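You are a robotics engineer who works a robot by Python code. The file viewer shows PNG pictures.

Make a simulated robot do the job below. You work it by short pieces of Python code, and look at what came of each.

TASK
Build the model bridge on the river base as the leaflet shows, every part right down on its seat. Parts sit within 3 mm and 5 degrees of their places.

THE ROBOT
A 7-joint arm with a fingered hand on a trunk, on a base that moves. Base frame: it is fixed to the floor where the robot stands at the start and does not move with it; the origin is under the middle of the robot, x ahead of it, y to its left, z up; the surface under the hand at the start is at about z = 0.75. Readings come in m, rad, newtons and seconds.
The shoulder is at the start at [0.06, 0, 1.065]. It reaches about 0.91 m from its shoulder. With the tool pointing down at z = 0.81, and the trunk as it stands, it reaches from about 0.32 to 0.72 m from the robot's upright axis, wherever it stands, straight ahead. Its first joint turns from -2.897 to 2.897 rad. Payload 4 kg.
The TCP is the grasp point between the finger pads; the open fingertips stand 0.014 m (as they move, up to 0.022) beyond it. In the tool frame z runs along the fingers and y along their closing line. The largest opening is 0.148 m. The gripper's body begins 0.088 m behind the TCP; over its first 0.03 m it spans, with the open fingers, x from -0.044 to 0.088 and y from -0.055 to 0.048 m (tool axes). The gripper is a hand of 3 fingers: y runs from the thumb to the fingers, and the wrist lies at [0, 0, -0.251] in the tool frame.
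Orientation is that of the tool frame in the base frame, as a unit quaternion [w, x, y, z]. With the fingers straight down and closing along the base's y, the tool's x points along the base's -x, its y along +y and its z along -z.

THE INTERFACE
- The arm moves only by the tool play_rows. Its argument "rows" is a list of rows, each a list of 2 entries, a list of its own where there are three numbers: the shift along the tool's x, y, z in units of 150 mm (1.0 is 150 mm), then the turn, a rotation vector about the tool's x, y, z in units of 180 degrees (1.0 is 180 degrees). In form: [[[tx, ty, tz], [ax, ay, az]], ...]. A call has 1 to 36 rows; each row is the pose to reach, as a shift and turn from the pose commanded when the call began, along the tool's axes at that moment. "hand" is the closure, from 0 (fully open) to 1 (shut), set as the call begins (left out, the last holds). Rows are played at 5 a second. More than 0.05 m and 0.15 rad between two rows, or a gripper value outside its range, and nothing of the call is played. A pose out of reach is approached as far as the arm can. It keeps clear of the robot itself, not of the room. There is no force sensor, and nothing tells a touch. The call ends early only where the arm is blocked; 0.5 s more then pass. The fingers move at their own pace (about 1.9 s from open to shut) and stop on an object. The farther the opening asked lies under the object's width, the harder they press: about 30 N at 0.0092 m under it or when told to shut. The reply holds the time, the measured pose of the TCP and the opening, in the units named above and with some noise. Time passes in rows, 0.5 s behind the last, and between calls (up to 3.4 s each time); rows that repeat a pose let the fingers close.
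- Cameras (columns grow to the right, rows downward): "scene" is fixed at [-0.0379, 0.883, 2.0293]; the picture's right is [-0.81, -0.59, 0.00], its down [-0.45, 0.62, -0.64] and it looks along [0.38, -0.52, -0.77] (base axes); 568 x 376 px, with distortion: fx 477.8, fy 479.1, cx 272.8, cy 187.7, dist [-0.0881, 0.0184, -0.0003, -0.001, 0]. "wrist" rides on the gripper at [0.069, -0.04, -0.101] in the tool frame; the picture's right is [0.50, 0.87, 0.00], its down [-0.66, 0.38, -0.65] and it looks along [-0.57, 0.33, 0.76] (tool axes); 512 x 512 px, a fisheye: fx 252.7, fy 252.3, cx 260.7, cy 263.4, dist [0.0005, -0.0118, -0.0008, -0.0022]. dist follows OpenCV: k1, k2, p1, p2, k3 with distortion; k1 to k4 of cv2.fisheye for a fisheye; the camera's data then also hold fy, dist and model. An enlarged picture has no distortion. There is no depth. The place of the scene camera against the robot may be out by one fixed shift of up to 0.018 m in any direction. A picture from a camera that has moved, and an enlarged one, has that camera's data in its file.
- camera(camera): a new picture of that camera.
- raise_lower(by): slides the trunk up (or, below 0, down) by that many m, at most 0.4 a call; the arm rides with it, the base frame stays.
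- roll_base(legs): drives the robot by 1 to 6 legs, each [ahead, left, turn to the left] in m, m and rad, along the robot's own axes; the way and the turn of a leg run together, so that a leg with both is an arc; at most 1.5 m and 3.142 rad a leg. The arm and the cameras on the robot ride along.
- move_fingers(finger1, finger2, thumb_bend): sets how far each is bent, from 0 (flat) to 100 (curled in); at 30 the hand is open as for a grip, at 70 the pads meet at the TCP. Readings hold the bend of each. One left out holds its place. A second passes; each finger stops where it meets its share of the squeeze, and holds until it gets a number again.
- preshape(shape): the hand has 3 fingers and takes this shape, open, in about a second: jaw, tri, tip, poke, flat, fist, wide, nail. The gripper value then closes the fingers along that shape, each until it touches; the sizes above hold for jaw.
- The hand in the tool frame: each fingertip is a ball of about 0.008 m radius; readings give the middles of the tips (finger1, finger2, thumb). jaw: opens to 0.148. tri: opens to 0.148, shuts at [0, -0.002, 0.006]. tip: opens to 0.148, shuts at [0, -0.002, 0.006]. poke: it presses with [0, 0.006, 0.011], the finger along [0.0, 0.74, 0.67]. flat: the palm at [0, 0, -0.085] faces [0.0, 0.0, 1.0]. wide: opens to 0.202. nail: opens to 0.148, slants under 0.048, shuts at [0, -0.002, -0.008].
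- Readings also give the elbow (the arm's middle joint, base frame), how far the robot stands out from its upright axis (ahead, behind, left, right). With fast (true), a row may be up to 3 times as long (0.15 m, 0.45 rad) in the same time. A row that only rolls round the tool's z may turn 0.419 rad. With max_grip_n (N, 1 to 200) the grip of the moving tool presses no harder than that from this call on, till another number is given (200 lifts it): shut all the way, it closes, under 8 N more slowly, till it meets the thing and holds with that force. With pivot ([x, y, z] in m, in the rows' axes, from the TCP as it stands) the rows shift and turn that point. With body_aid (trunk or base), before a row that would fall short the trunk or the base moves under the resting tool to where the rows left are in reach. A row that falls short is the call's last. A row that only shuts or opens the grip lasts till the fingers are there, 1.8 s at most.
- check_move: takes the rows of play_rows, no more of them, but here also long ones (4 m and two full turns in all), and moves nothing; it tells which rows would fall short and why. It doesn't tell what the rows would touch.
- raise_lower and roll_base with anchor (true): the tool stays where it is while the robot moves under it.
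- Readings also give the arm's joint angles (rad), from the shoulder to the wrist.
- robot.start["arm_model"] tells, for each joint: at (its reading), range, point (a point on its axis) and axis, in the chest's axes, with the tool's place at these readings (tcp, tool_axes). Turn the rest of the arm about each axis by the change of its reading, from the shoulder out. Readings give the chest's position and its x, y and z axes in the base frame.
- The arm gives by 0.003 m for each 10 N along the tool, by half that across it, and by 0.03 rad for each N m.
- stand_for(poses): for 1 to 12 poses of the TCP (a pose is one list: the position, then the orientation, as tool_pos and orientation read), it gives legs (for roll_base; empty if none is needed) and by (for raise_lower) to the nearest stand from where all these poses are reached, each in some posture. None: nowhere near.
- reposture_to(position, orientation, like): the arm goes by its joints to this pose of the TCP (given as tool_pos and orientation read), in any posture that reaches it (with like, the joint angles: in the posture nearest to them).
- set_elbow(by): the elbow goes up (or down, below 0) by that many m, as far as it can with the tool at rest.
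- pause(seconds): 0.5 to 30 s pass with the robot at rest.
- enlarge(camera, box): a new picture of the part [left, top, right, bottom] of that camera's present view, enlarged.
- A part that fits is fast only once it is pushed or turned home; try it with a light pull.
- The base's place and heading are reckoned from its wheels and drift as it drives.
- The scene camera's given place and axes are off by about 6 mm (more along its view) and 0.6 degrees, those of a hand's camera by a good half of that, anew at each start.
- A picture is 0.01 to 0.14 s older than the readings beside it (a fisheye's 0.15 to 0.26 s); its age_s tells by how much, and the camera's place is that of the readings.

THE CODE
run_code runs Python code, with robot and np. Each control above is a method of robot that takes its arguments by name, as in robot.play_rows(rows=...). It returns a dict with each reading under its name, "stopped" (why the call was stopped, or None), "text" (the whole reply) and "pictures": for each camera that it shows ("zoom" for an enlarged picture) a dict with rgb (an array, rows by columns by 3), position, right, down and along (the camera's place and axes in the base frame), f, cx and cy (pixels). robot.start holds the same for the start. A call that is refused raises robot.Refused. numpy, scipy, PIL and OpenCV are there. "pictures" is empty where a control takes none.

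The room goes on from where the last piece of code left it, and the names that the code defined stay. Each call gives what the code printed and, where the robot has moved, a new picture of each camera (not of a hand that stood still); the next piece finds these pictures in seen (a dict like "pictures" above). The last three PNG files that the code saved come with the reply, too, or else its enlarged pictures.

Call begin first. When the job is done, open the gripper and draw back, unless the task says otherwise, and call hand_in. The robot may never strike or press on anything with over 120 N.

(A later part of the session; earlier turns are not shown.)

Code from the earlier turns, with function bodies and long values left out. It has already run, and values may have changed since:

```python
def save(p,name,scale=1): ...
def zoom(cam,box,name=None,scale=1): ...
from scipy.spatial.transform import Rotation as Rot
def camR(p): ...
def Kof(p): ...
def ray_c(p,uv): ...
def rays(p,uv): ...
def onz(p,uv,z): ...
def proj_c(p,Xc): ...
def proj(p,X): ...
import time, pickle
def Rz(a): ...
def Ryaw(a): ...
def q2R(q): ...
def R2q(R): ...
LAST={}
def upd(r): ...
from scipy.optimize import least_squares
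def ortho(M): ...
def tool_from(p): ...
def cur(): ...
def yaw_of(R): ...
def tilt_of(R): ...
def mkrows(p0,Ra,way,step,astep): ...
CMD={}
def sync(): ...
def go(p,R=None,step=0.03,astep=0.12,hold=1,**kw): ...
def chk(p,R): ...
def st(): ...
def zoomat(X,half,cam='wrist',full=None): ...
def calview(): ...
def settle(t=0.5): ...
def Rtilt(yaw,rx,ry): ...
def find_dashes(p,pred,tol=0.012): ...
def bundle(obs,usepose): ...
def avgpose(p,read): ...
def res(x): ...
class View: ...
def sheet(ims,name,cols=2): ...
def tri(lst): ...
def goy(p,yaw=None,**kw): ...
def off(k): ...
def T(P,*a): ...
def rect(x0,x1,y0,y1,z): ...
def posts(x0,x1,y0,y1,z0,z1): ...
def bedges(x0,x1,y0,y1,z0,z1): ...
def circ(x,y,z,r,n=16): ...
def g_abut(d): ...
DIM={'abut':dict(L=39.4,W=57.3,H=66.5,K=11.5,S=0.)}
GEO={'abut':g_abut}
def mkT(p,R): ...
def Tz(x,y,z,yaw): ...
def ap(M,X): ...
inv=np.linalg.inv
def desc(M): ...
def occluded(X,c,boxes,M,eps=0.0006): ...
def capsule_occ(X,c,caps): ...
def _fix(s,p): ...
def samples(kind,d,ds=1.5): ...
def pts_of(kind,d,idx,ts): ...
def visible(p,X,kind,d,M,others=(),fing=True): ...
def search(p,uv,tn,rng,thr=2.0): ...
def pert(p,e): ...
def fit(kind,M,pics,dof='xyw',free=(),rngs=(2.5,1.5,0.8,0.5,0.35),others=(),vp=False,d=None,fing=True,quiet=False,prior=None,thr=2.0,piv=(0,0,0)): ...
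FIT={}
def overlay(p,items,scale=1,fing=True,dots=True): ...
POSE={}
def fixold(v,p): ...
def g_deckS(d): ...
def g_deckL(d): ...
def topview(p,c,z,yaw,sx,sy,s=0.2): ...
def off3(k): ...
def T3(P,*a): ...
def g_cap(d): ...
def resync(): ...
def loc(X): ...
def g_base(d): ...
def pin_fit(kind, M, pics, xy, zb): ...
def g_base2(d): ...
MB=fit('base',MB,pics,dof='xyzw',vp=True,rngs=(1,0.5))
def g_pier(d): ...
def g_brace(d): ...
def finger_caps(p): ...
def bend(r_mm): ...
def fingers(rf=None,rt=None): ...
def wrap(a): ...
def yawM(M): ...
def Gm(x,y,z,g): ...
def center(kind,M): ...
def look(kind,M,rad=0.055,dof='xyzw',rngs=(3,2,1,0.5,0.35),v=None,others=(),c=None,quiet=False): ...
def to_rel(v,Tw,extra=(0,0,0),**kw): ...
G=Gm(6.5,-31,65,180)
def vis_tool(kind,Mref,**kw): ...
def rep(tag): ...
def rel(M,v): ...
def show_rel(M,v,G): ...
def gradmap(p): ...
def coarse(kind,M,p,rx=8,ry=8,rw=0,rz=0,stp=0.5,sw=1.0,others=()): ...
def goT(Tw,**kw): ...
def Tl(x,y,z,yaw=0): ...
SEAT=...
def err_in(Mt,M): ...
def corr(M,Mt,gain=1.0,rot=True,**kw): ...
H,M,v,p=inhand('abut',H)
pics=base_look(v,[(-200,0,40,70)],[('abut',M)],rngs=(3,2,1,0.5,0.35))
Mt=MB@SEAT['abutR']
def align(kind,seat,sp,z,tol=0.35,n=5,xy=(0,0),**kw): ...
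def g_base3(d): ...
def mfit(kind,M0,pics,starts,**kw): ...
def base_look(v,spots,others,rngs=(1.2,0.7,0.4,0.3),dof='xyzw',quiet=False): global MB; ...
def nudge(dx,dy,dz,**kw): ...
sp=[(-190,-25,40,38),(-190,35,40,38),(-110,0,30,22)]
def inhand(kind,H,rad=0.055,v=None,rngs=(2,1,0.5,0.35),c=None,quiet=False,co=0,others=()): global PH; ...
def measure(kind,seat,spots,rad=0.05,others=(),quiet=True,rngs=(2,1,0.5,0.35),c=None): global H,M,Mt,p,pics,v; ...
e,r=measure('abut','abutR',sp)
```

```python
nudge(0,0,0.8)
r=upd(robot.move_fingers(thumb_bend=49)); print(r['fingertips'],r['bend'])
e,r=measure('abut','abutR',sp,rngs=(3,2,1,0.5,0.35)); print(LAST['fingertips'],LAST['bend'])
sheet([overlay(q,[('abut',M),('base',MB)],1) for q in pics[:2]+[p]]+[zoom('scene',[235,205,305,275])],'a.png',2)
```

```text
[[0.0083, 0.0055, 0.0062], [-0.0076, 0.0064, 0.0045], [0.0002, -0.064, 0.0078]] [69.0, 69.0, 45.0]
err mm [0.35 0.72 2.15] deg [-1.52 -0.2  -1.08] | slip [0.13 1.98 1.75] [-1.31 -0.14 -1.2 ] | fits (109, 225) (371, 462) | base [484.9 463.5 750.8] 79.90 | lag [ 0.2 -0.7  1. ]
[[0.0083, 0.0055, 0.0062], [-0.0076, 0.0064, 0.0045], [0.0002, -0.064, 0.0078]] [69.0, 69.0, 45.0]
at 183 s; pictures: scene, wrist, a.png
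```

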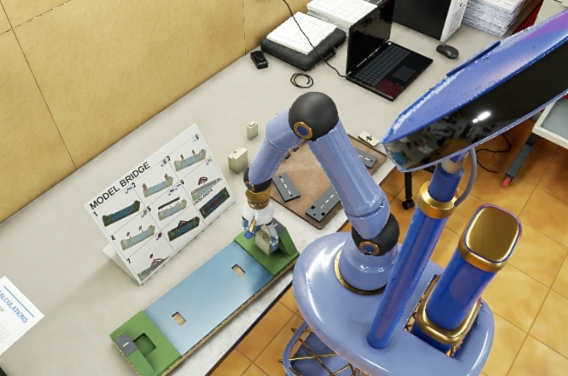

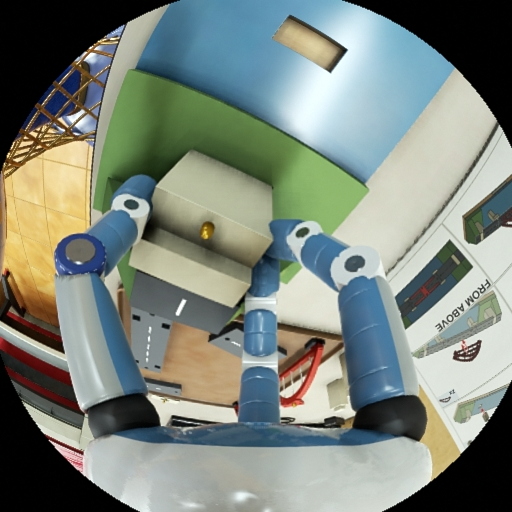

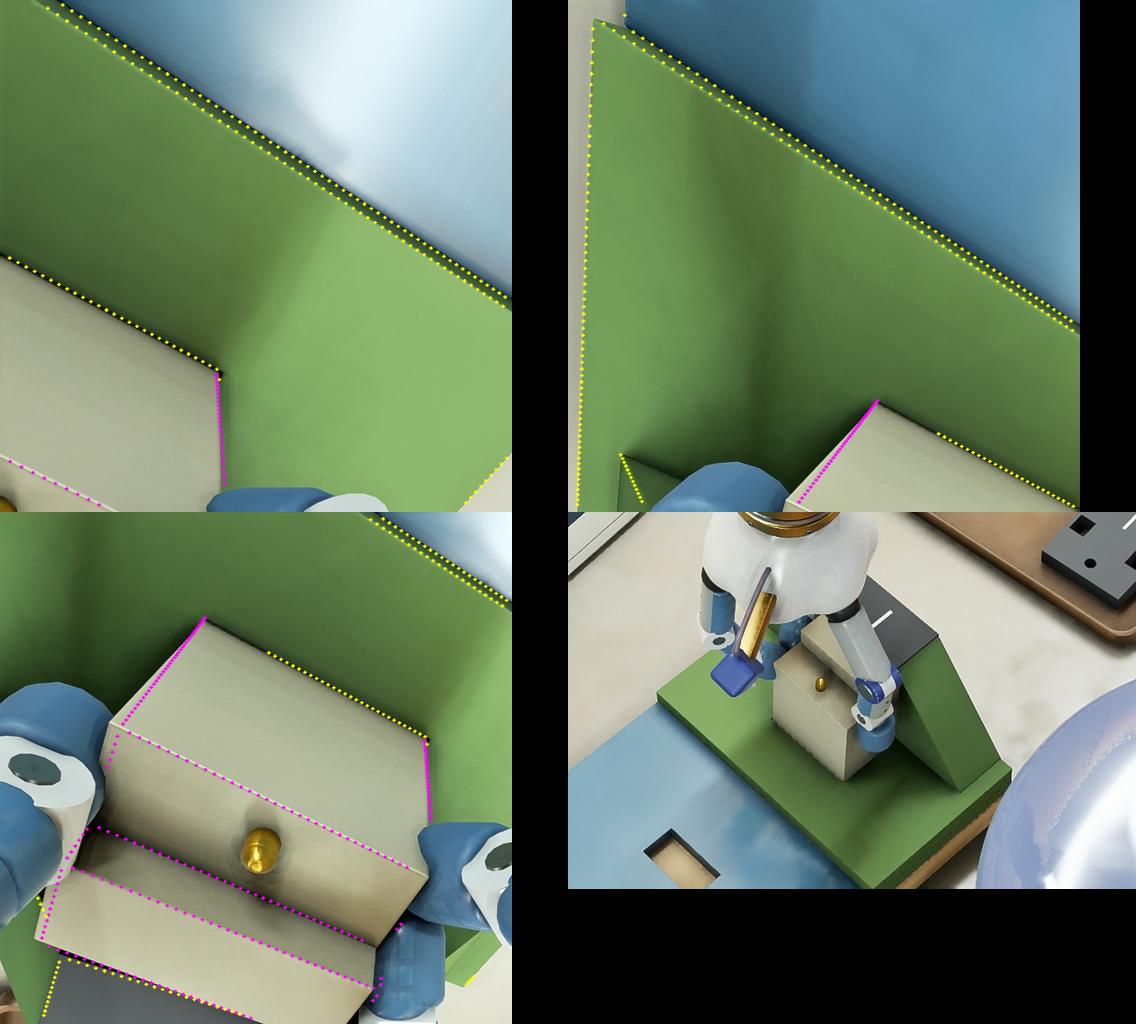

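```python
nudge(0,-4.5,0,step=0.0015)
H=inv(mkT(*cur()))@(Mt@Tl(0,0,1))
e,r=measure('abut','abutR',sp,rngs=(3,2,1,0.5,0.35)); print(LAST['fingertips'],LAST['bend'])
r=upd(robot.move_fingers(thumb_bend=39)); print(r['fingertips'],r['bend'])
nudge(0,-4.0,0,step=0.002)
H=inv(mkT(*cur()))@(Mt@Tl(0,0,1))
e,r=measure('abut','abutR',sp,rngs=(3,2,1,0.5,0.35)); print(LAST['fingertips'],LAST['bend'],H[:3,3]*1000)
sheet([overlay(q,[('abut',M),('base',MB)],1) for q in pics[:2]+[p]]+[zoom('scene',[235,205,305,275])],'a.png',2)
```

```text
err mm [ 0.18 -0.5   1.96] deg [-1.85 -0.01  0.1 ] | slip [-0.1   0.47 -0.16] [-1.83 -0.05 -0.03] | fits (178, 226) (572, 716) | base [484.9 463.  750.5] 79.79 | lag [-1.6 -1.   0.9]
[[0.0087, 0.0049, 0.0057], [-0.0074, 0.0055, 0.0043], [-0.0004, -0.0644, 0.0071]] [69.0, 69.0, 45.0]
[[0.0085, 0.0012, 0.0048], [-0.008, 0.0009, 0.0035], [-0.0006, -0.08, 0.0045]] [70.0, 71.0, 36.0]
err mm [ 0.34 -0.17  2.45] deg [-3.92 -0.14  0.33] | slip [ 0.4  -0.25  3.03] [-3.88 -0.12  0.45] | fits (183, 236) (366, 463) | base [484.9 463.  751.2] 79.92 | lag [-0.6 -1.3  1. ]
[[0.0085, -0.0006, 0.0045], [-0.0083, 0.0002, 0.0043], [0.0001, -0.0767, 0.0048]] [71.0, 71.0, 36.0] [ -5.1179 -34.747   62.844 ]
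at 186 s; pictures: scene, wrist, a.png
```

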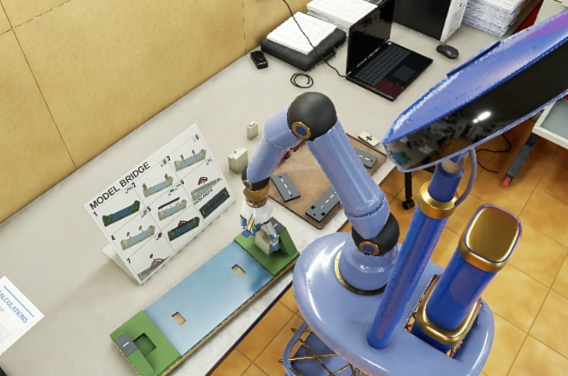

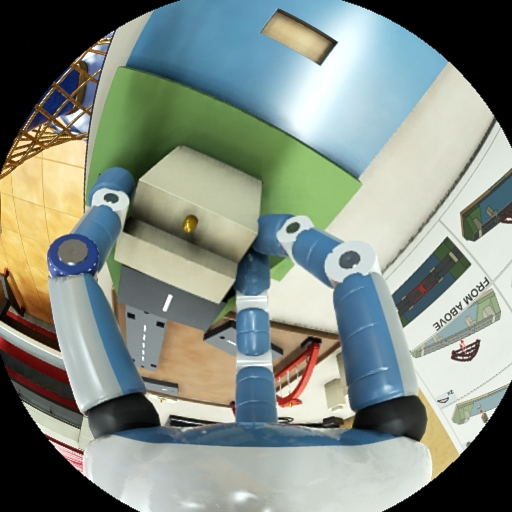

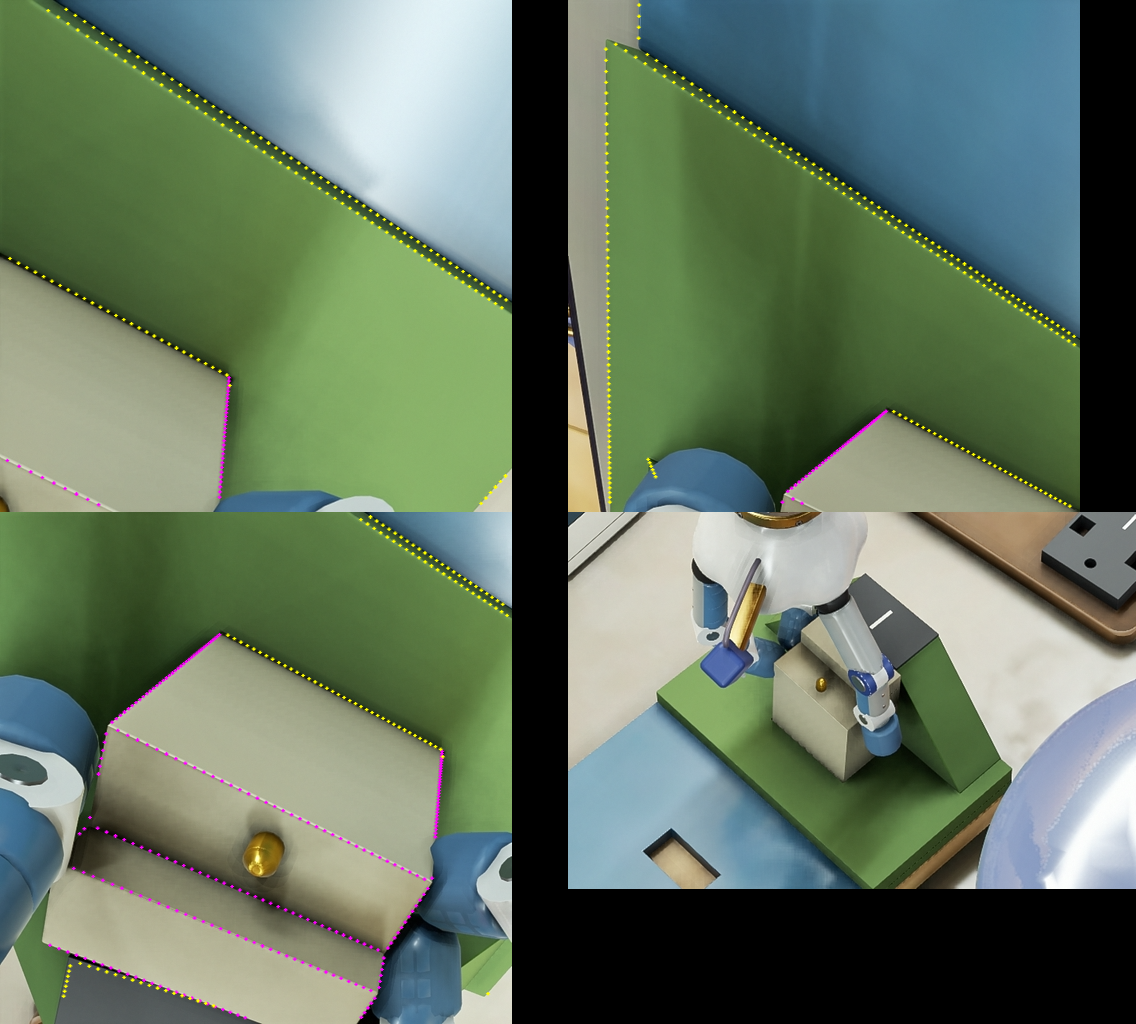

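```python
r=upd(robot.move_fingers(finger1=66,finger2=66)); print(r['fingertips'],r['bend'])
H=inv(mkT(*cur()))@(Mt@Tl(0,0,1))
e,r=measure('abut','abutR',sp,rngs=(3,2,1,0.5,0.35)); print(LAST['fingertips'],LAST['bend'],H[:3,3]*1000)
sheet([overlay(q,[('abut',M),('base',MB)],1) for q in pics[:2]+[p]]+[zoom('scene',[235,205,305,275])],'a.png',2)
```

```text
[[0.0146, 0.0065, 0.0048], [-0.0132, 0.0072, 0.0062], [-0.0003, -0.0723, 0.0053]] [66.0, 67.0, 39.0]
err mm [ 0.56 -0.08  0.6 ] deg [ 0.31 -0.15  0.15] | slip [ 0.63 -0.3   0.6 ] [ 0.29 -0.1   0.14] | fits (198, 249) (386, 476) | base [484.9 463.  751.5] 79.92 | lag [-0.9 -1.3  1.2]
[[0.0128, 0.0071, 0.006], [-0.0132, 0.0072, 0.0062], [0.0002, -0.0692, 0.0057]] [66.0, 67.0, 41.0] [ -4.9635 -34.5597  64.6471]
at 188 s; pictures: scene, wrist, a.png
```

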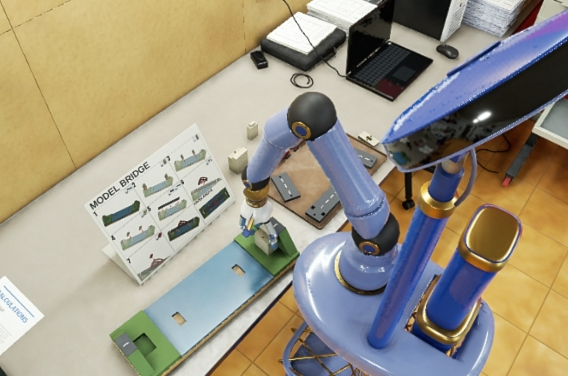

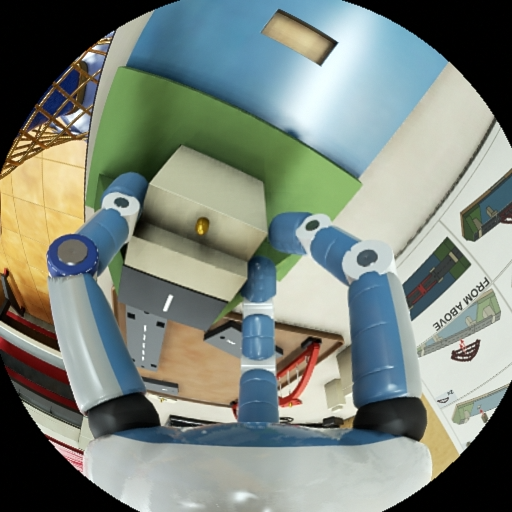

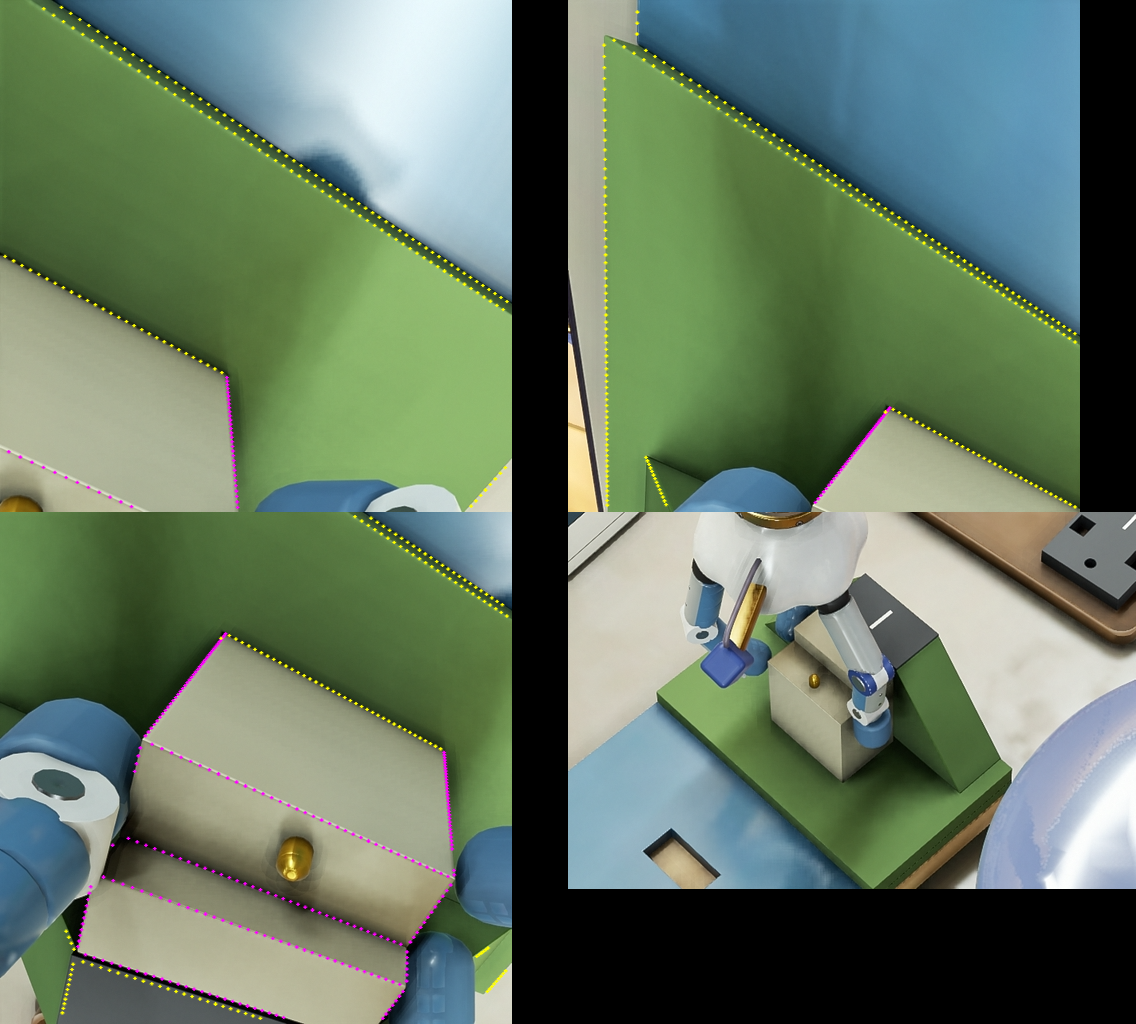

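```python
r=upd(robot.move_fingers(finger1=66,finger2=66,thumb_bend=33)); print(r['fingertips'],r['bend'])
settle(1); print(LAST['fingertips'],LAST['bend'])
e,r=measure('abut','abutR',sp); print(LAST['fingertips'],LAST['bend'],H[:3,3]*1000)
tp=np.array(LAST['fingertips'])*1000
print('tips in part frame',ap(inv(H),tp/1000)*1000)
```

```text
[[0.0126, 0.0083, 0.0059], [-0.0132, 0.0072, 0.0062], [-0.0001, -0.0818, 0.0054]] [66.0, 67.0, 34.0]
[[0.0126, 0.0083, 0.0059], [-0.0132, 0.0072, 0.0062], [-0.0001, -0.0818, 0.0054]] [66.0, 67.0, 33.0]
err mm [ 0.61 -0.11  0.45] deg [ 0.03 -0.14  0.11] | slip [ 0.13  0.26 -0.1 ] [-0.26  0.01 -0.05] | fits (215, 267) (383, 440) | base [485.  463.1 751.4] 79.92 | lag [-0.6 -1.3  1.1]
[[0.0126, 0.0083, 0.0059], [-0.0132, 0.0072, 0.0062], [-0.0001, -0.0818, 0.0054]] [66.0, 67.0, 33.0] [ -4.8373 -34.8246  64.7387]
tips in part frame [[ 18.0832 -41.0383  60.1218]
 [ -7.7095 -39.7457  60.1966]
 [  6.0532  49.1156  57.4564]]
at 191 s; pictures: scene, wrist, 537_zoom.png, 538_zoom.png, 539_zoom.png
```

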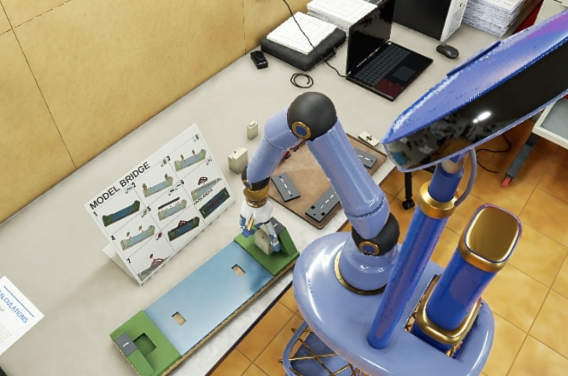

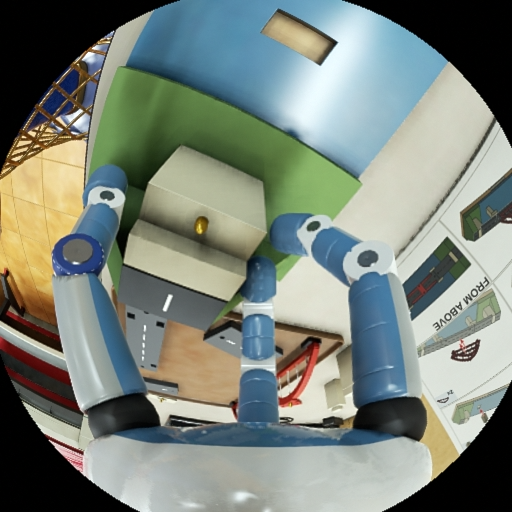

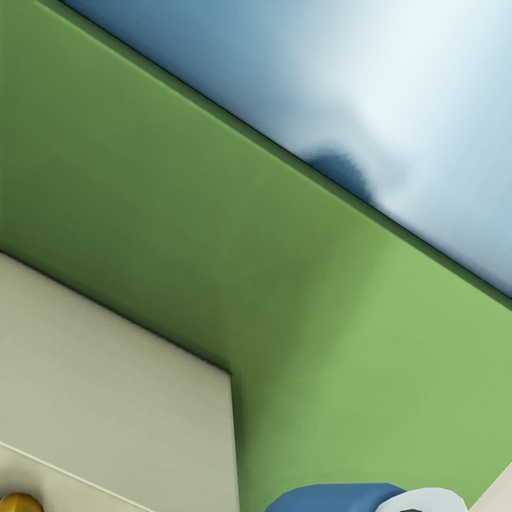

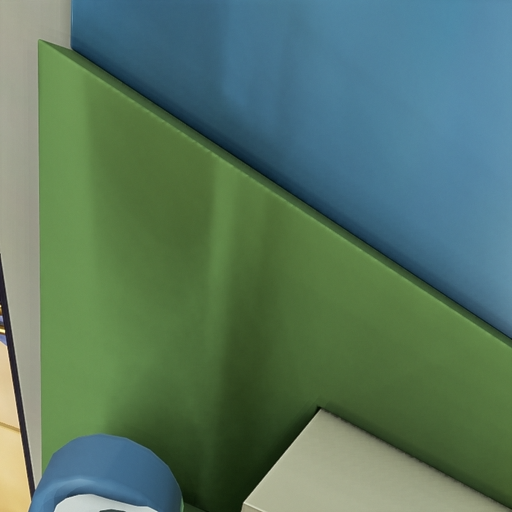

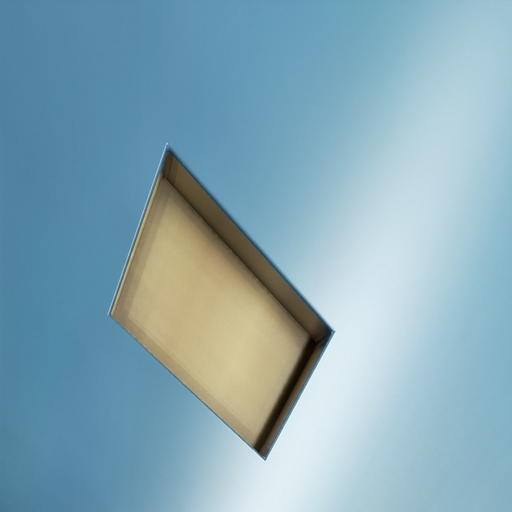

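```python
PLACED={'abutR':('abut',inv(MB)@M)}
def placed(): return [(k,MB@L) for k,L in PLACED.values()]
nudge(1.5,-1,10,step=0.004); nudge(0,0,80,step=0.02)
goy(CMD['p'],CMD['yaw'])
print(chk((0.70,0.0,0.90),-170))
goy((0.68,0.02,0.93),-160); settle(); v=View(); st()
p=v.zoom((0.735,0.02,0.79),rad=0.06); save(p,'a.png',2)
```

```text
every row is in reach
fingertips at the last pose, as now bent (base frame): [[0.714, -0.007, 0.895], [0.688, -0.01, 0.895], [0.685, 0.08, 0.896]]
tool [0.6781 0.0202 0.9311] yaw -159.93 tilt 0.12 err mm [-1.93  0.22  1.13] rot [-0.1  -0.07  0.07] read [0.6799, 0.0205, 0.9316] q [0.122, 0.855, -0.408, 1.237, 0.34, 1.114, 0.665] w 0.0755 [66.0, 67.0, 33.0]
at 197 s; pictures: scene, wrist, a.png
```

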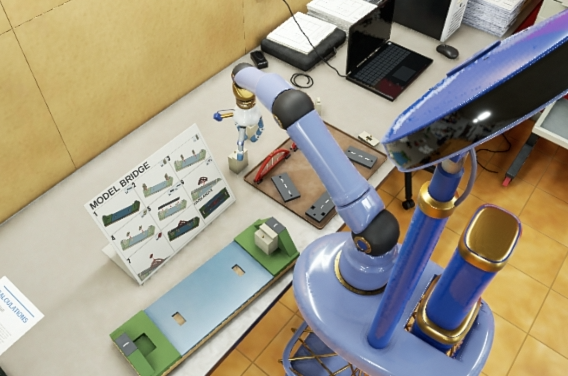

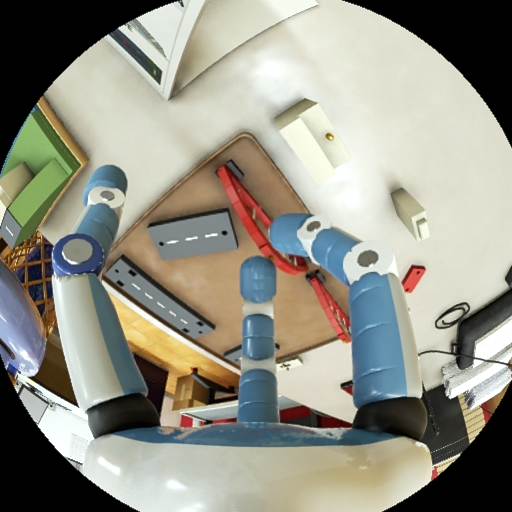

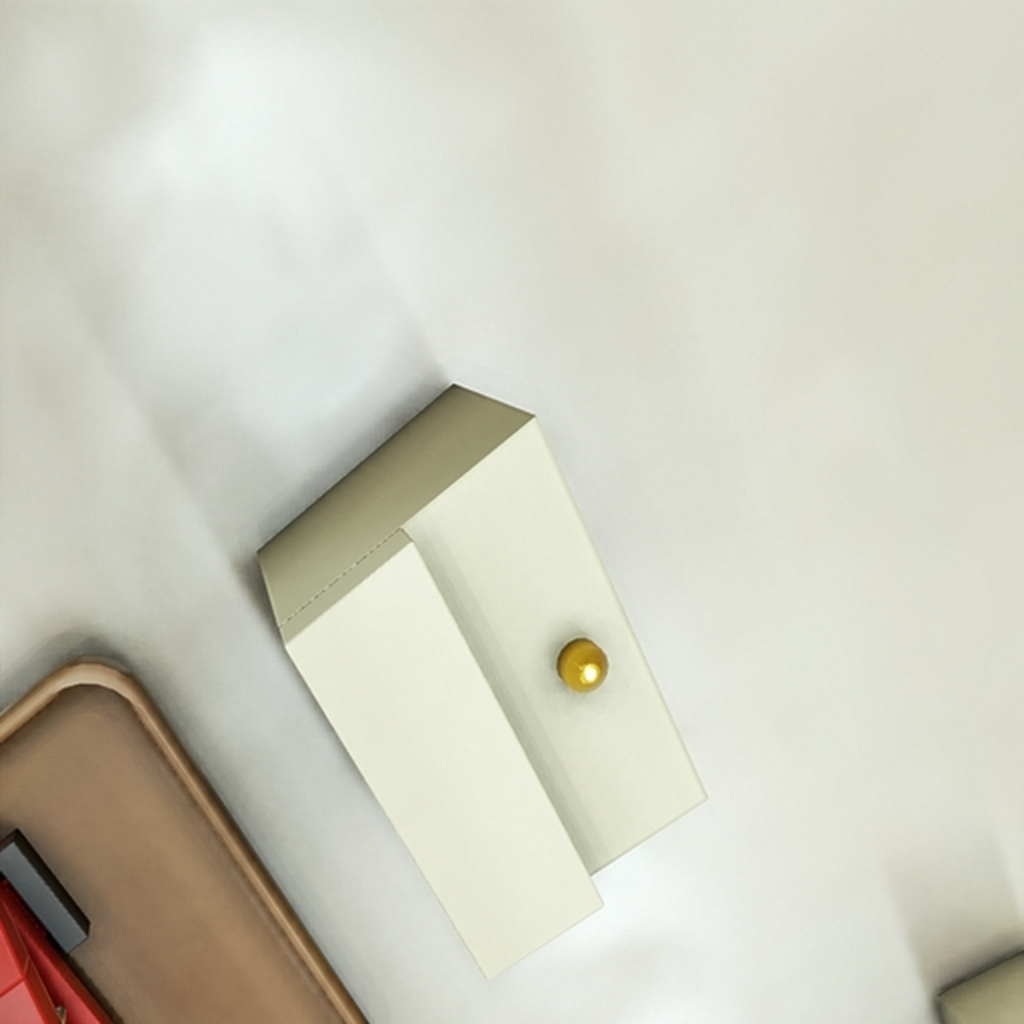

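```python
X=onz(p,np.array([(536,416),(708,798)])/2,0.8175); d=X[0]-X[1]; yw=np.degrees(np.arctan2(d[1],d[0]))-90
M=Tz(*X.mean(0)[:2],0.7505,yw)@Tl(-20,0,0); print(desc(M))
M=fit('abut',M,[p],rngs=(3,2,1,0.5,0.35),dof='xyzw'); POSE['abut2']=M
pp=v.zoom((0.795,-0.135,0.79),rad=0.05); PP1=[pp]
G3=Gm(6.0,-34,65,180); Tw=M@G3; print(chk(Tw[:3,3],Tw[:3,:3]))
fingers(12,76); settle(1); print(LAST['fingertips'])
goy(Tw[:3,3]+[0,0,0.06],yaw_of(Tw[:3,:3])-360*(yaw_of(Tw[:3,:3])>0))
M,v,p=look('abut',M); st()
to_rel(v,M@G3,(0,0,0.028),step=0.015)
M,v,p=look('abut',M); show_rel(M,v,G3)
sheet([overlay(p,[('abut',M)],1),pp],'a.png',2)
```

```text
(735.8 12.0 750.5) yaw -3.53 lean(0.00 0.00)
abut (735.6 12.6 752.2) yaw -3.24 lean(0.00 0.00) | pts 184/284 inl 120 med 0.092 sd [0.03 0.04 0.16 0.06] {}
every row is in reach
fingertips at the last pose, as now bent (base frame): [[0.752, -0.032, 0.812], [0.726, -0.029, 0.812], [0.744, 0.059, 0.813]]
tips mm [[10.5, 5.8, 5.6], [-10.8, 6.2, 6.6], [-0.1, -81.8, 5.4]] [68.0, 68.0, 33.0]
[[0.0105, 0.0058, 0.0056], [-0.0108, 0.0062, 0.0066], [-0.0001, -0.0818, 0.0054]]
abut (736.4 12.2 751.5) yaw -3.56 lean(0.00 0.00) | pts 270/331 inl 179 med 0.094 sd [0.04 0.02 0.08 0.06] {}
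tool [ 0.7386 -0.0227  0.8782] yaw 176.75 tilt 0.24 err mm [-1.12 -0.98  0.99] rot [-0.16  0.18 -0.  ] read [0.7388, -0.0233, 0.877] q [0.237, 1.22, -0.452, 0.682, 0.436, 1.306, 1.1] w 0.0734 [68.0, 68.0, 33.0]
step mm [  1.57   0.87 -33.06] dyaw -0.29
abut (735.7 13.6 751.5) yaw -3.57 lean(0.00 0.00) | pts 269/331 inl 166 med 0.078 sd [0.05 0.02 0.06 0.09] {}
tool in part frame [  7.5  -33.99  92.5 ] want [  6. -34.  65.] rot err [-0.07  0.26  0.29]
at 202 s; pictures: scene, wrist, a.png
```

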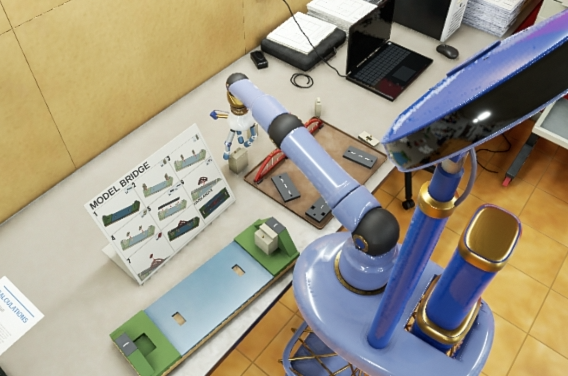

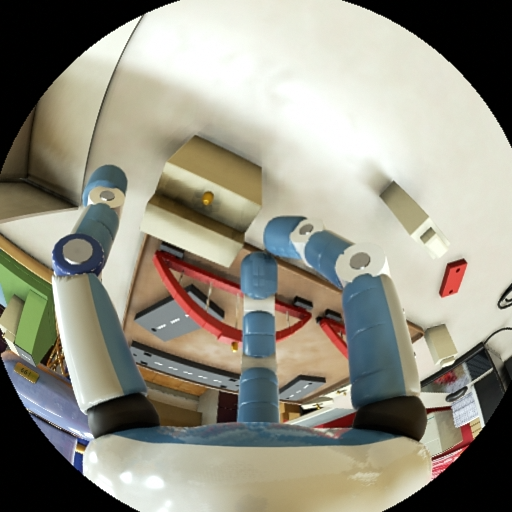

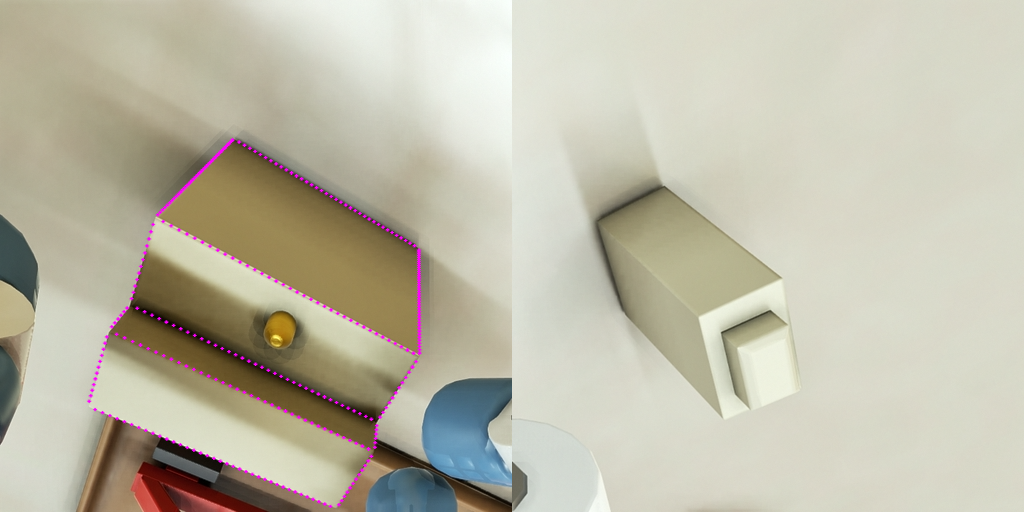

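```python
to_rel(v,M@G3,step=0.008)
M,v,p=look('abut',M); show_rel(M,v,G3)
to_rel(v,M@Gm(6.0,-30.5,65,180),max_grip_n=8)
M,v,p=look('abut',M); show_rel(M,v,G)
r=upd(robot.move_fingers(thumb_bend=58)); print(r['fingertips'],r['bend'])
settle(1); print(LAST['fingertips'],LAST['bend'])
H=inv(mkT(v.p,v.R))@M
H,M,v,p=inhand('abut',H,co=7,rngs=(3,2,1,0.5,0.35)); show_rel(M,v,G)
sheet([overlay(p,[('abut',M)],1)],'a.png',1)
```

```text
step mm [ -1.5    0.09 -27.5 ] dyaw -0.29
abut (735.8 13.4 751.6) yaw -3.63 lean(0.00 0.00) | pts 233/331 inl 151 med 0.059 sd [0.04 0.02 0.05 0.07] {}
tool in part frame [  5.56 -35.62  64.7 ] want [  6. -34.  65.] rot err [-0.13  0.16 -0.1 ]
step mm [0.77 5.09 0.3 ] dyaw 0.10
abut (735.7 13.3 751.5) yaw -3.37 lean(0.00 0.00) | pts 237/316 inl 166 med 0.071 sd [0.05 0.02 0.05 0.07] {}
tool in part frame [  5.71 -30.24  65.17] want [  6.5 -31.   65. ] rot err [-0.14  0.16 -0.4 ]
[[0.0102, 0.0087, 0.0078], [-0.01, 0.0079, 0.0076], [0.0005, -0.062, 0.009]] [67.0, 67.0, 49.0]
[[0.0102, 0.0087, 0.0078], [-0.0089, 0.0076, 0.0068], [0.0005, -0.062, 0.009]] [67.0, 67.0, 49.0]
abut (737.3 11.5 753.4) yaw -3.22 lean(-0.43 -1.47) | pts 228/287 inl 173 med 0.031 sd [0.04 0.08 0.06 0.09 0.04 0.1 ] {}
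  moved in hand mm [ 1.34 -2.19  0.63] deg [ 1.49 -0.3   0.18]
tool in part frame [  4.63 -26.38  65.22] want [  6.5 -31.   65. ] rot err [-1.62  0.46 -0.58]
at 208 s; pictures: scene, wrist, a.png
```

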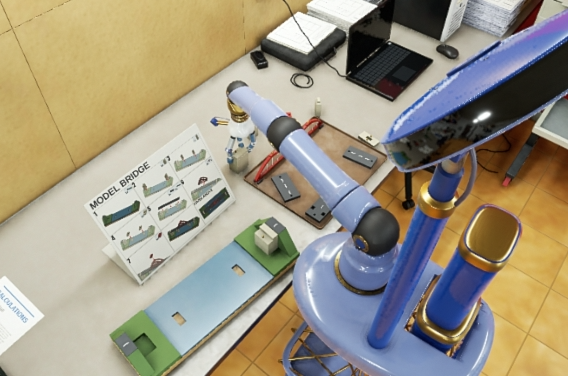

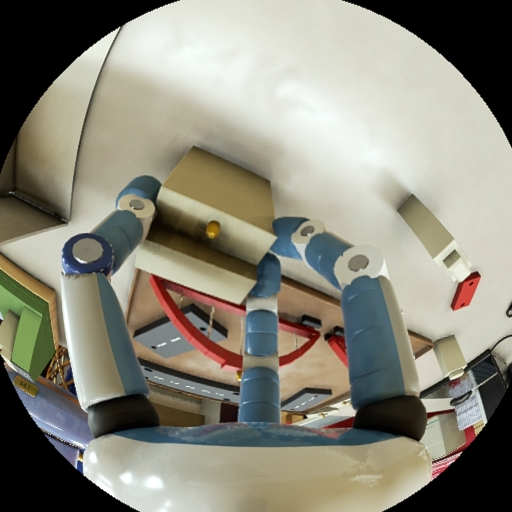

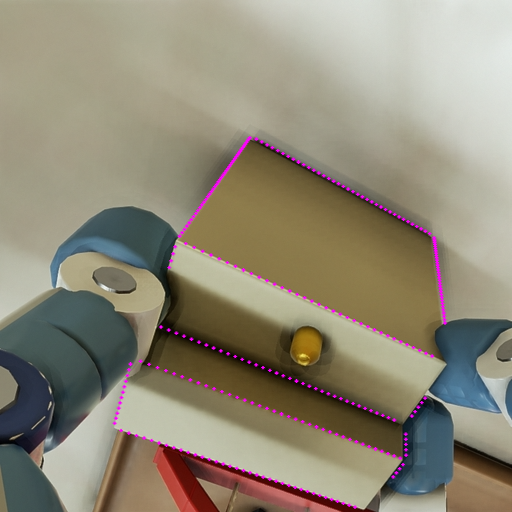

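```python
goy(CMD['p']+[0,0,0.02],step=0.006)
H,M,v,p=inhand('abut',H)
goy(CMD['p']+[-0.02,0,0.115],step=0.02)
H,M,v,p=inhand('abut',H)
goy((0.52,0.04,0.955),-150)
goy((0.49,0.35,0.955),-20)
SEAT['abutR']=Tl(-225.5,0,30.5,0); SEAT['abutL']=Tl(225.5,0,30.5,180)
Mt=MB@SEAT['abutL']; Tw=Mt@Tl(25,0,100)@inv(H)
goy(Tw[:3,3],yaw_of(Tw[:3,:3])); st()
H,M,v,p=inhand('abut',H,rngs=(4,2,1,0.5,0.35))
goT(Mt@Tl(25,0,25)@inv(H),step=0.015)
sp=[(190,25,40,38),(190,-35,40,38),(125,0,30,20)]
e,r=measure('abut','abutL',sp); st()
sheet([overlay(q,[('abut',M),('base',MB)],1) for q in pics+[p]],'a.png',2)
```

```text
abut (735.7 12.6 770.4) yaw -3.62 lean(-0.41 -1.77) | pts 243/288 inl 188 med 0.063 sd [0.05 0.06 0.06 0.07 0.05 0.08] {}
  moved in hand mm [-0.75  0.66 -1.03] deg [ 0.41 -0.   -0.42]
abut (717.1 10.1 885.9) yaw -3.08 lean(-0.84 -1.47) | pts 260/287 inl 205 med 0.031 sd [0.04 0.05 0.06 0.06 0.06 0.08] {}
  moved in hand mm [ 0.23 -0.44 -0.22] deg [-0.32 -0.46  0.53]
tool [0.4921 0.6587 0.9466] yaw 79.13 tilt 0.13 err mm [-0.84 -0.86 -1.77] rot [-0.08  0.1  -0.09] read [0.4921, 0.6583, 0.9472] q [-0.599, 0.815, 0.51, 1.295, -0.403, 1.133, -1.812] w 0.055 [67.0, 67.0, 49.0]
abut (520.6 657.0 881.3) yaw -100.41 lean(-1.74 1.38) | pts 277/289 inl 234 med 0.035 sd [0.04 0.04 0.06 0.04 0.05 0.07] {}
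  moved in hand mm [0.6  0.27 0.11] deg [ 0.28 -0.19 -0.2 ]
err mm [28.08  0.26 25.  ] deg [ 0.32 -0.13 -0.16] | slip [ 0.06  0.   -0.03] [ 0.03 -0.08  0.05] | fits (236, 281) (198, 312) | base [484.3 464.2 750.8] 79.80 | lag [-0.9 -1.7 -0.8]
tool [0.492  0.6583 0.8729] yaw 79.06 tilt 2.04 err mm [-1.09 -1.51 -0.52] rot [-0.04 -0.29 -0.35] read [0.4924, 0.658, 0.8724] q [-0.59, 0.923, 0.49, 1.346, -0.428, 0.976, -1.805] w 0.055 [67.0, 67.0, 49.0]
at 224 s; pictures: scene, wrist, a.png
```

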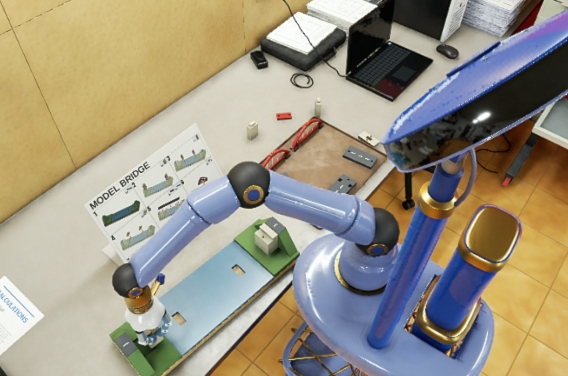

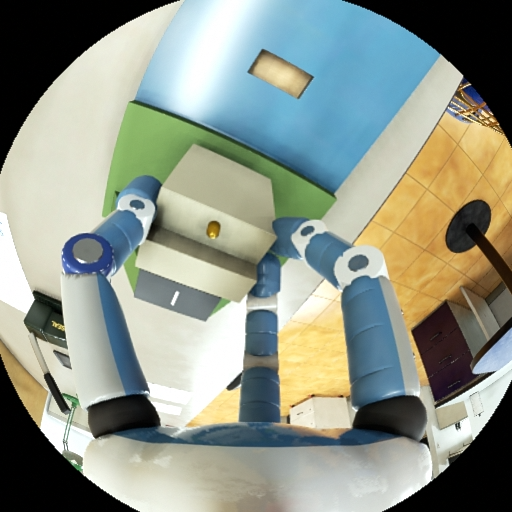

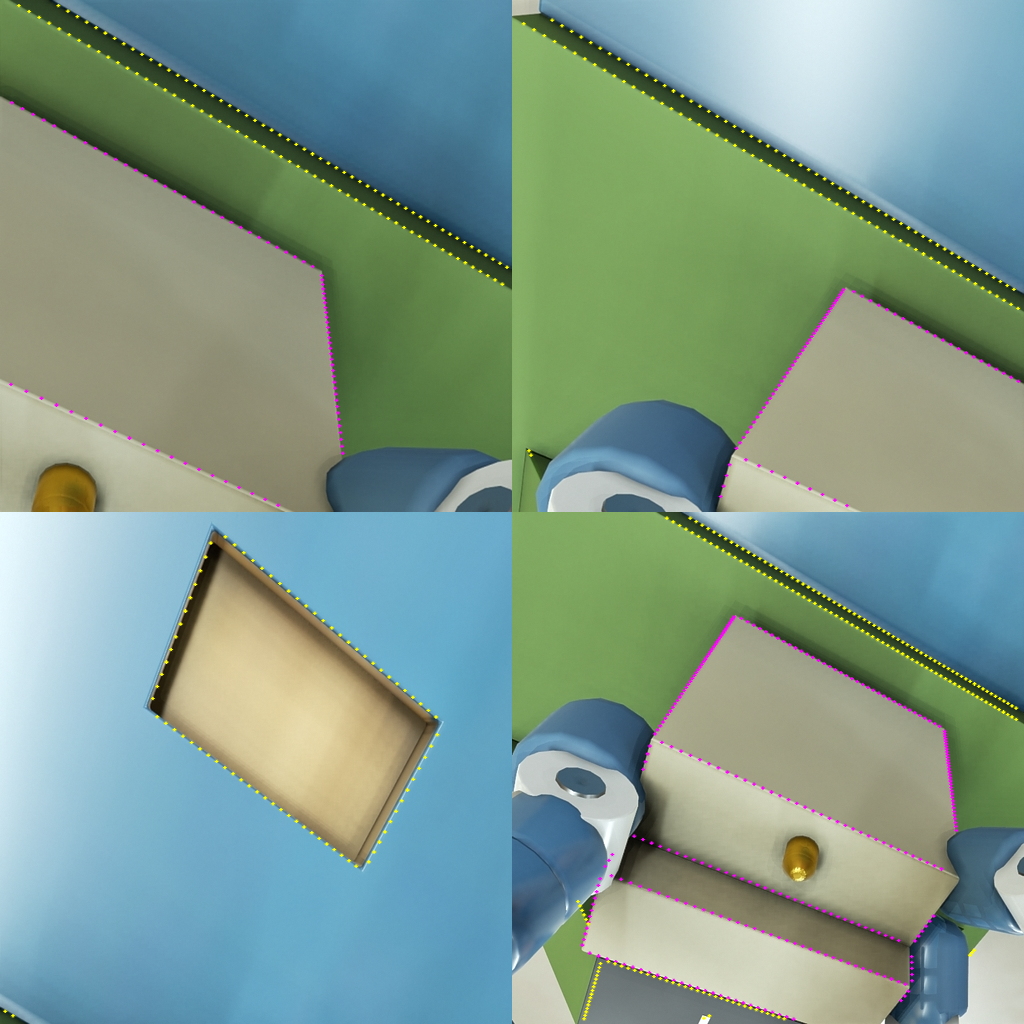

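```python
def g_base(d):
    E=[];B=[];C={}
    w=d['W']/2; HR=d['HR']; a,b=d['PA']/2,d['PB']/2; PX=d['PX']
    B+=[(-d['EX'],d['EX'],-w,w,0,HR-10),(-d['EX'],d['EX'],-w,-b,0,HR),(-d['EX'],d['EX'],b,w,0,HR),(-d['EX'],-PX-a,-w,w,0,HR),(-PX+a,PX-a,-w,w,0,HR),(PX+a,d['EX'],-w,w,0,HR)]
    for s in(-1,1):
        for z,sg in((HR,-1),(HR-d['LY'],1)):
            for e,n in zip(rect(s*PX-a,s*PX+a,-b,b,z),[(0,1,0),(-1,0,0),(0,-1,0),(1,0,0)]):
                C[len(E)]=np.array(n)*sg; E.append(e)
        xi,xo=s*(d['AX']-d['AA']/2),s*(d['AX']+d['AA']/2); y=d['AB']/2; z=d['HB']
        E+=[((xi,-y,z),(xi,y,z)),((xi,-y,z),(xo,-y,z)),((xi,y,z),(xo,y,z))]
        E+=[((s*d['BX'],-w,z),(s*d['BX'],w,z)),((s*(d['BX']-0.05),-w,HR+0.05),(s*(d['BX']-0.05),w,HR+0.05))]
        for y in(-w,w): E+=[((s*d['BX'],y,z),(s*d['EX'],y,z))]
        E+=rect(s*d['RX'],s*d['EX'],-d['RW']/2,d['RW']/2,d['HT'])
        xm=s*(d['RX']+d['EX'])/2
        E+=rect(xm-8,xm+8,-1,1,d['HT'])
        for t in(-1,1): E+=[((s*d['RX'],t*d['RW']/2,d['HT']-1),(s*d['RX'],t*d['FW']/2,z))]
        x0,x1=sorted((s*d['BX'],s*d['EX'])); B.append((x0,x1,-w,w,0,z))
        x0,x1=sorted((s*d['RX'],s*d['EX']))
        for f in np.linspace(0,1,8)[:-1]:
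            hw=(d['RW']+(d['FW']-d['RW'])*f)/2-(0.3 if f>0 else 0); B.append((x0,x1,-hw,hw,0,d['HT']-(f>0)-(d['HT']-1-z)*f))
    for y in(-w,w): E+=[((-d['BX'],y,HR),(d['BX'],y,HR))]
    return E,B,C
GEO['base']=g_base; DIM['base']['LY']=1.0
_vis=visible
def visible(p,X,kind,d,M,others=(),fing=True,idx=None):
    c=np.array(p['position'],float); uv=proj(p,X); Hh,W=p['rgb'].shape[:2]
    v=(uv[:,0]>4)&(uv[:,1]>4)&(uv[:,0]<W-5)&(uv[:,1]<Hh-5)&(((X-c)@p['along'])>0.01)
    g=GEO[kind](d)
    if idx is None and len(g[2]): 
        for ds in(1.5,2.5):
            i2=SAMP(kind,d,ds)[0]
            if len(i2)==len(X): idx=i2
    if idx is not None and len(g[2]):
        for i,n in g[2].items():
            m=idx==i; v[m]&=((c-X[m])@(M[:3,:3]@n))>0
    k=np.nonzero(v)[0]
    if len(k)==0: return v
    Y=X[k]; o=occluded(Y,c,g[1],M)
    for k2,M2 in others: o|=occluded(Y,c,GEO[k2](DIM[k2])[1],M2)
    if fing:
        if 'caps' not in p: p['caps']=finger_caps(p)
        o|=capsule_occ(Y,c,p['caps'])
    v[k]=~o
    return v
_SC={}
def SAMP(kind,d,ds=1.5):
    key=(kind,id(GEO[kind]),ds,tuple(sorted(d.items())))
    if key not in _SC: _SC[key]=samples(kind,d,ds)
    return _SC[key]
import inspect
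def fit(kind,M,pics,dof='xyw',free=(),rngs=(2.5,1.5,0.8,0.5,0.35),others=(),vp=False,d=None,fing=True,quiet=False,prior=None,thr=2.0,piv=(0,0,0)):
    d=dict(DIM[kind] if d is None else d); M=M.copy(); di=['xyzuvw'.index(c) for c in dof]
    idx,ts=SAMP(kind,d)
    grp=[tuple(np.round(p['position'],6)) for p in pics]; ug=list(dict.fromkeys(grp)); gi=[ug.index(g) for g in grp]
    x=np.zeros(len(di)+len(free)+(6*len(ug) if vp else 0)); M0=M.copy(); d0=dict(d)
    pv=ap(M0,np.array(piv)/1000)
    def unpack(x):
        e=np.zeros(6); e[di]=x[:len(di)]
        R=Rot.from_rotvec(np.radians(e[3:])).as_matrix()
        Mn=mkT(pv+R@(M0[:3,3]-pv)+e[:3]/1000,R@M0[:3,:3])
        dn=dict(d0)
        for i,k in enumerate(free): dn[k]=d0[k]+x[len(di)+i]
        ps=pics
        if vp:
            E=x[len(di)+len(free):].reshape(-1,6)*np.array([.0004]*3+[.001]*3)
            ps=[pert(p,E[g]) for p,g in zip(pics,gi)]
        return Mn,dn,ps
    for it,rg in enumerate(rngs):
        Mn,dn,ps=unpack(x); Xl,Tl_=pts_of(kind,dn,idx,ts); X=ap(Mn,Xl); Tw=Tl_@Mn[:3,:3].T
        meas=[]
        if it in(0,2): VV=[np.nonzero(visible(p,X,kind,dn,Mn,others,fing,idx))[0] for p in ps]
        for k,p in enumerate(ps):
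            v=VV[k]
            if len(v)==0: continue
            uv=proj(p,X[v]); t=proj(p,X[v]+Tw[v]*1e-4)-uv; tl=np.linalg.norm(t,axis=1); t/=tl[:,None]
            ppm=np.median(p['f']/((X[v]-p['position'])@p['along']))/1000
            m,n,ok,g=search(p,uv,t,max(1.5,rg*ppm),thr)
            ok&=tl>0.03*ppm
            meas.append((k,v[ok],m[ok],n[ok],ppm,len(v)))
        fs=max(0.06,rg/5)
        def res(x,raw=False):
            Mn,dn,ps=unpack(x); XL=pts_of(kind,dn,idx,ts)[0] if free else Xl
            r=np.concatenate([((proj(ps[k],ap(Mn,XL[v]))-m)*n).sum(1)/ppm for k,v,m,n,ppm,_ in meas])
            if raw: return r
            r=np.sign(r)*np.sqrt(np.log1p((r/fs)**2))*0.5
            ex=[x[len(di)+len(free):],x[:len(di)]/(10 if prior is None else np.array(prior)),x[len(di):len(di)+len(free)]/5]
            return np.r_[r,np.concatenate(ex)]
        s=least_squares(res,x,max_nfev=20,xtol=1e-4,ftol=1e-4); x=s.x
    Mn,dn,ps=unpack(x); r=res(x,True)
    sd=np.sqrt(np.diag(inv(s.jac.T@s.jac)))
    FIT.update(meas=meas,ps=ps,r=r,sd=sd,d=dn,n=len(r),nvis=sum(m[5] for m in meas),inl=int((np.abs(r)<0.15).sum()))
    if not quiet:
        print(kind,desc(Mn),'| pts %d/%d inl %d med %.3f'%(len(r),FIT['nvis'],FIT['inl'],np.median(np.abs(r))),'sd',sd[:len(di)].round(2),{k:round(float(dn[k]),2) for k in free})
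    return Mn
sp=[(195,0,40,42),(180,75,40,26),(180,-75,40,26),(120,0,30,22),(262,0,110,28)]
corr(M,Mt@Tl(5,0,18),step=0.008)
t0=time.time(); e,r=measure('abut','abutL',sp); print(time.time()-t0)
sheet([overlay(q,[('abut',M),('base',MB)],1) for q in pics+[p]],'a.png',3)
```

```text
err mm [ 4.85  0.   17.26] deg [-0.21 -0.16  0.4 ] | slip [0.03 0.01 0.05] [ 0.   -0.01 -0.01] | fits (252, 280) (322, 519) | base [483.7 464.3 751.6] 79.66 | lag [-0.6 -1.4 -0.6]
12.692081212997437
at 226 s; pictures: scene, wrist, a.png
```

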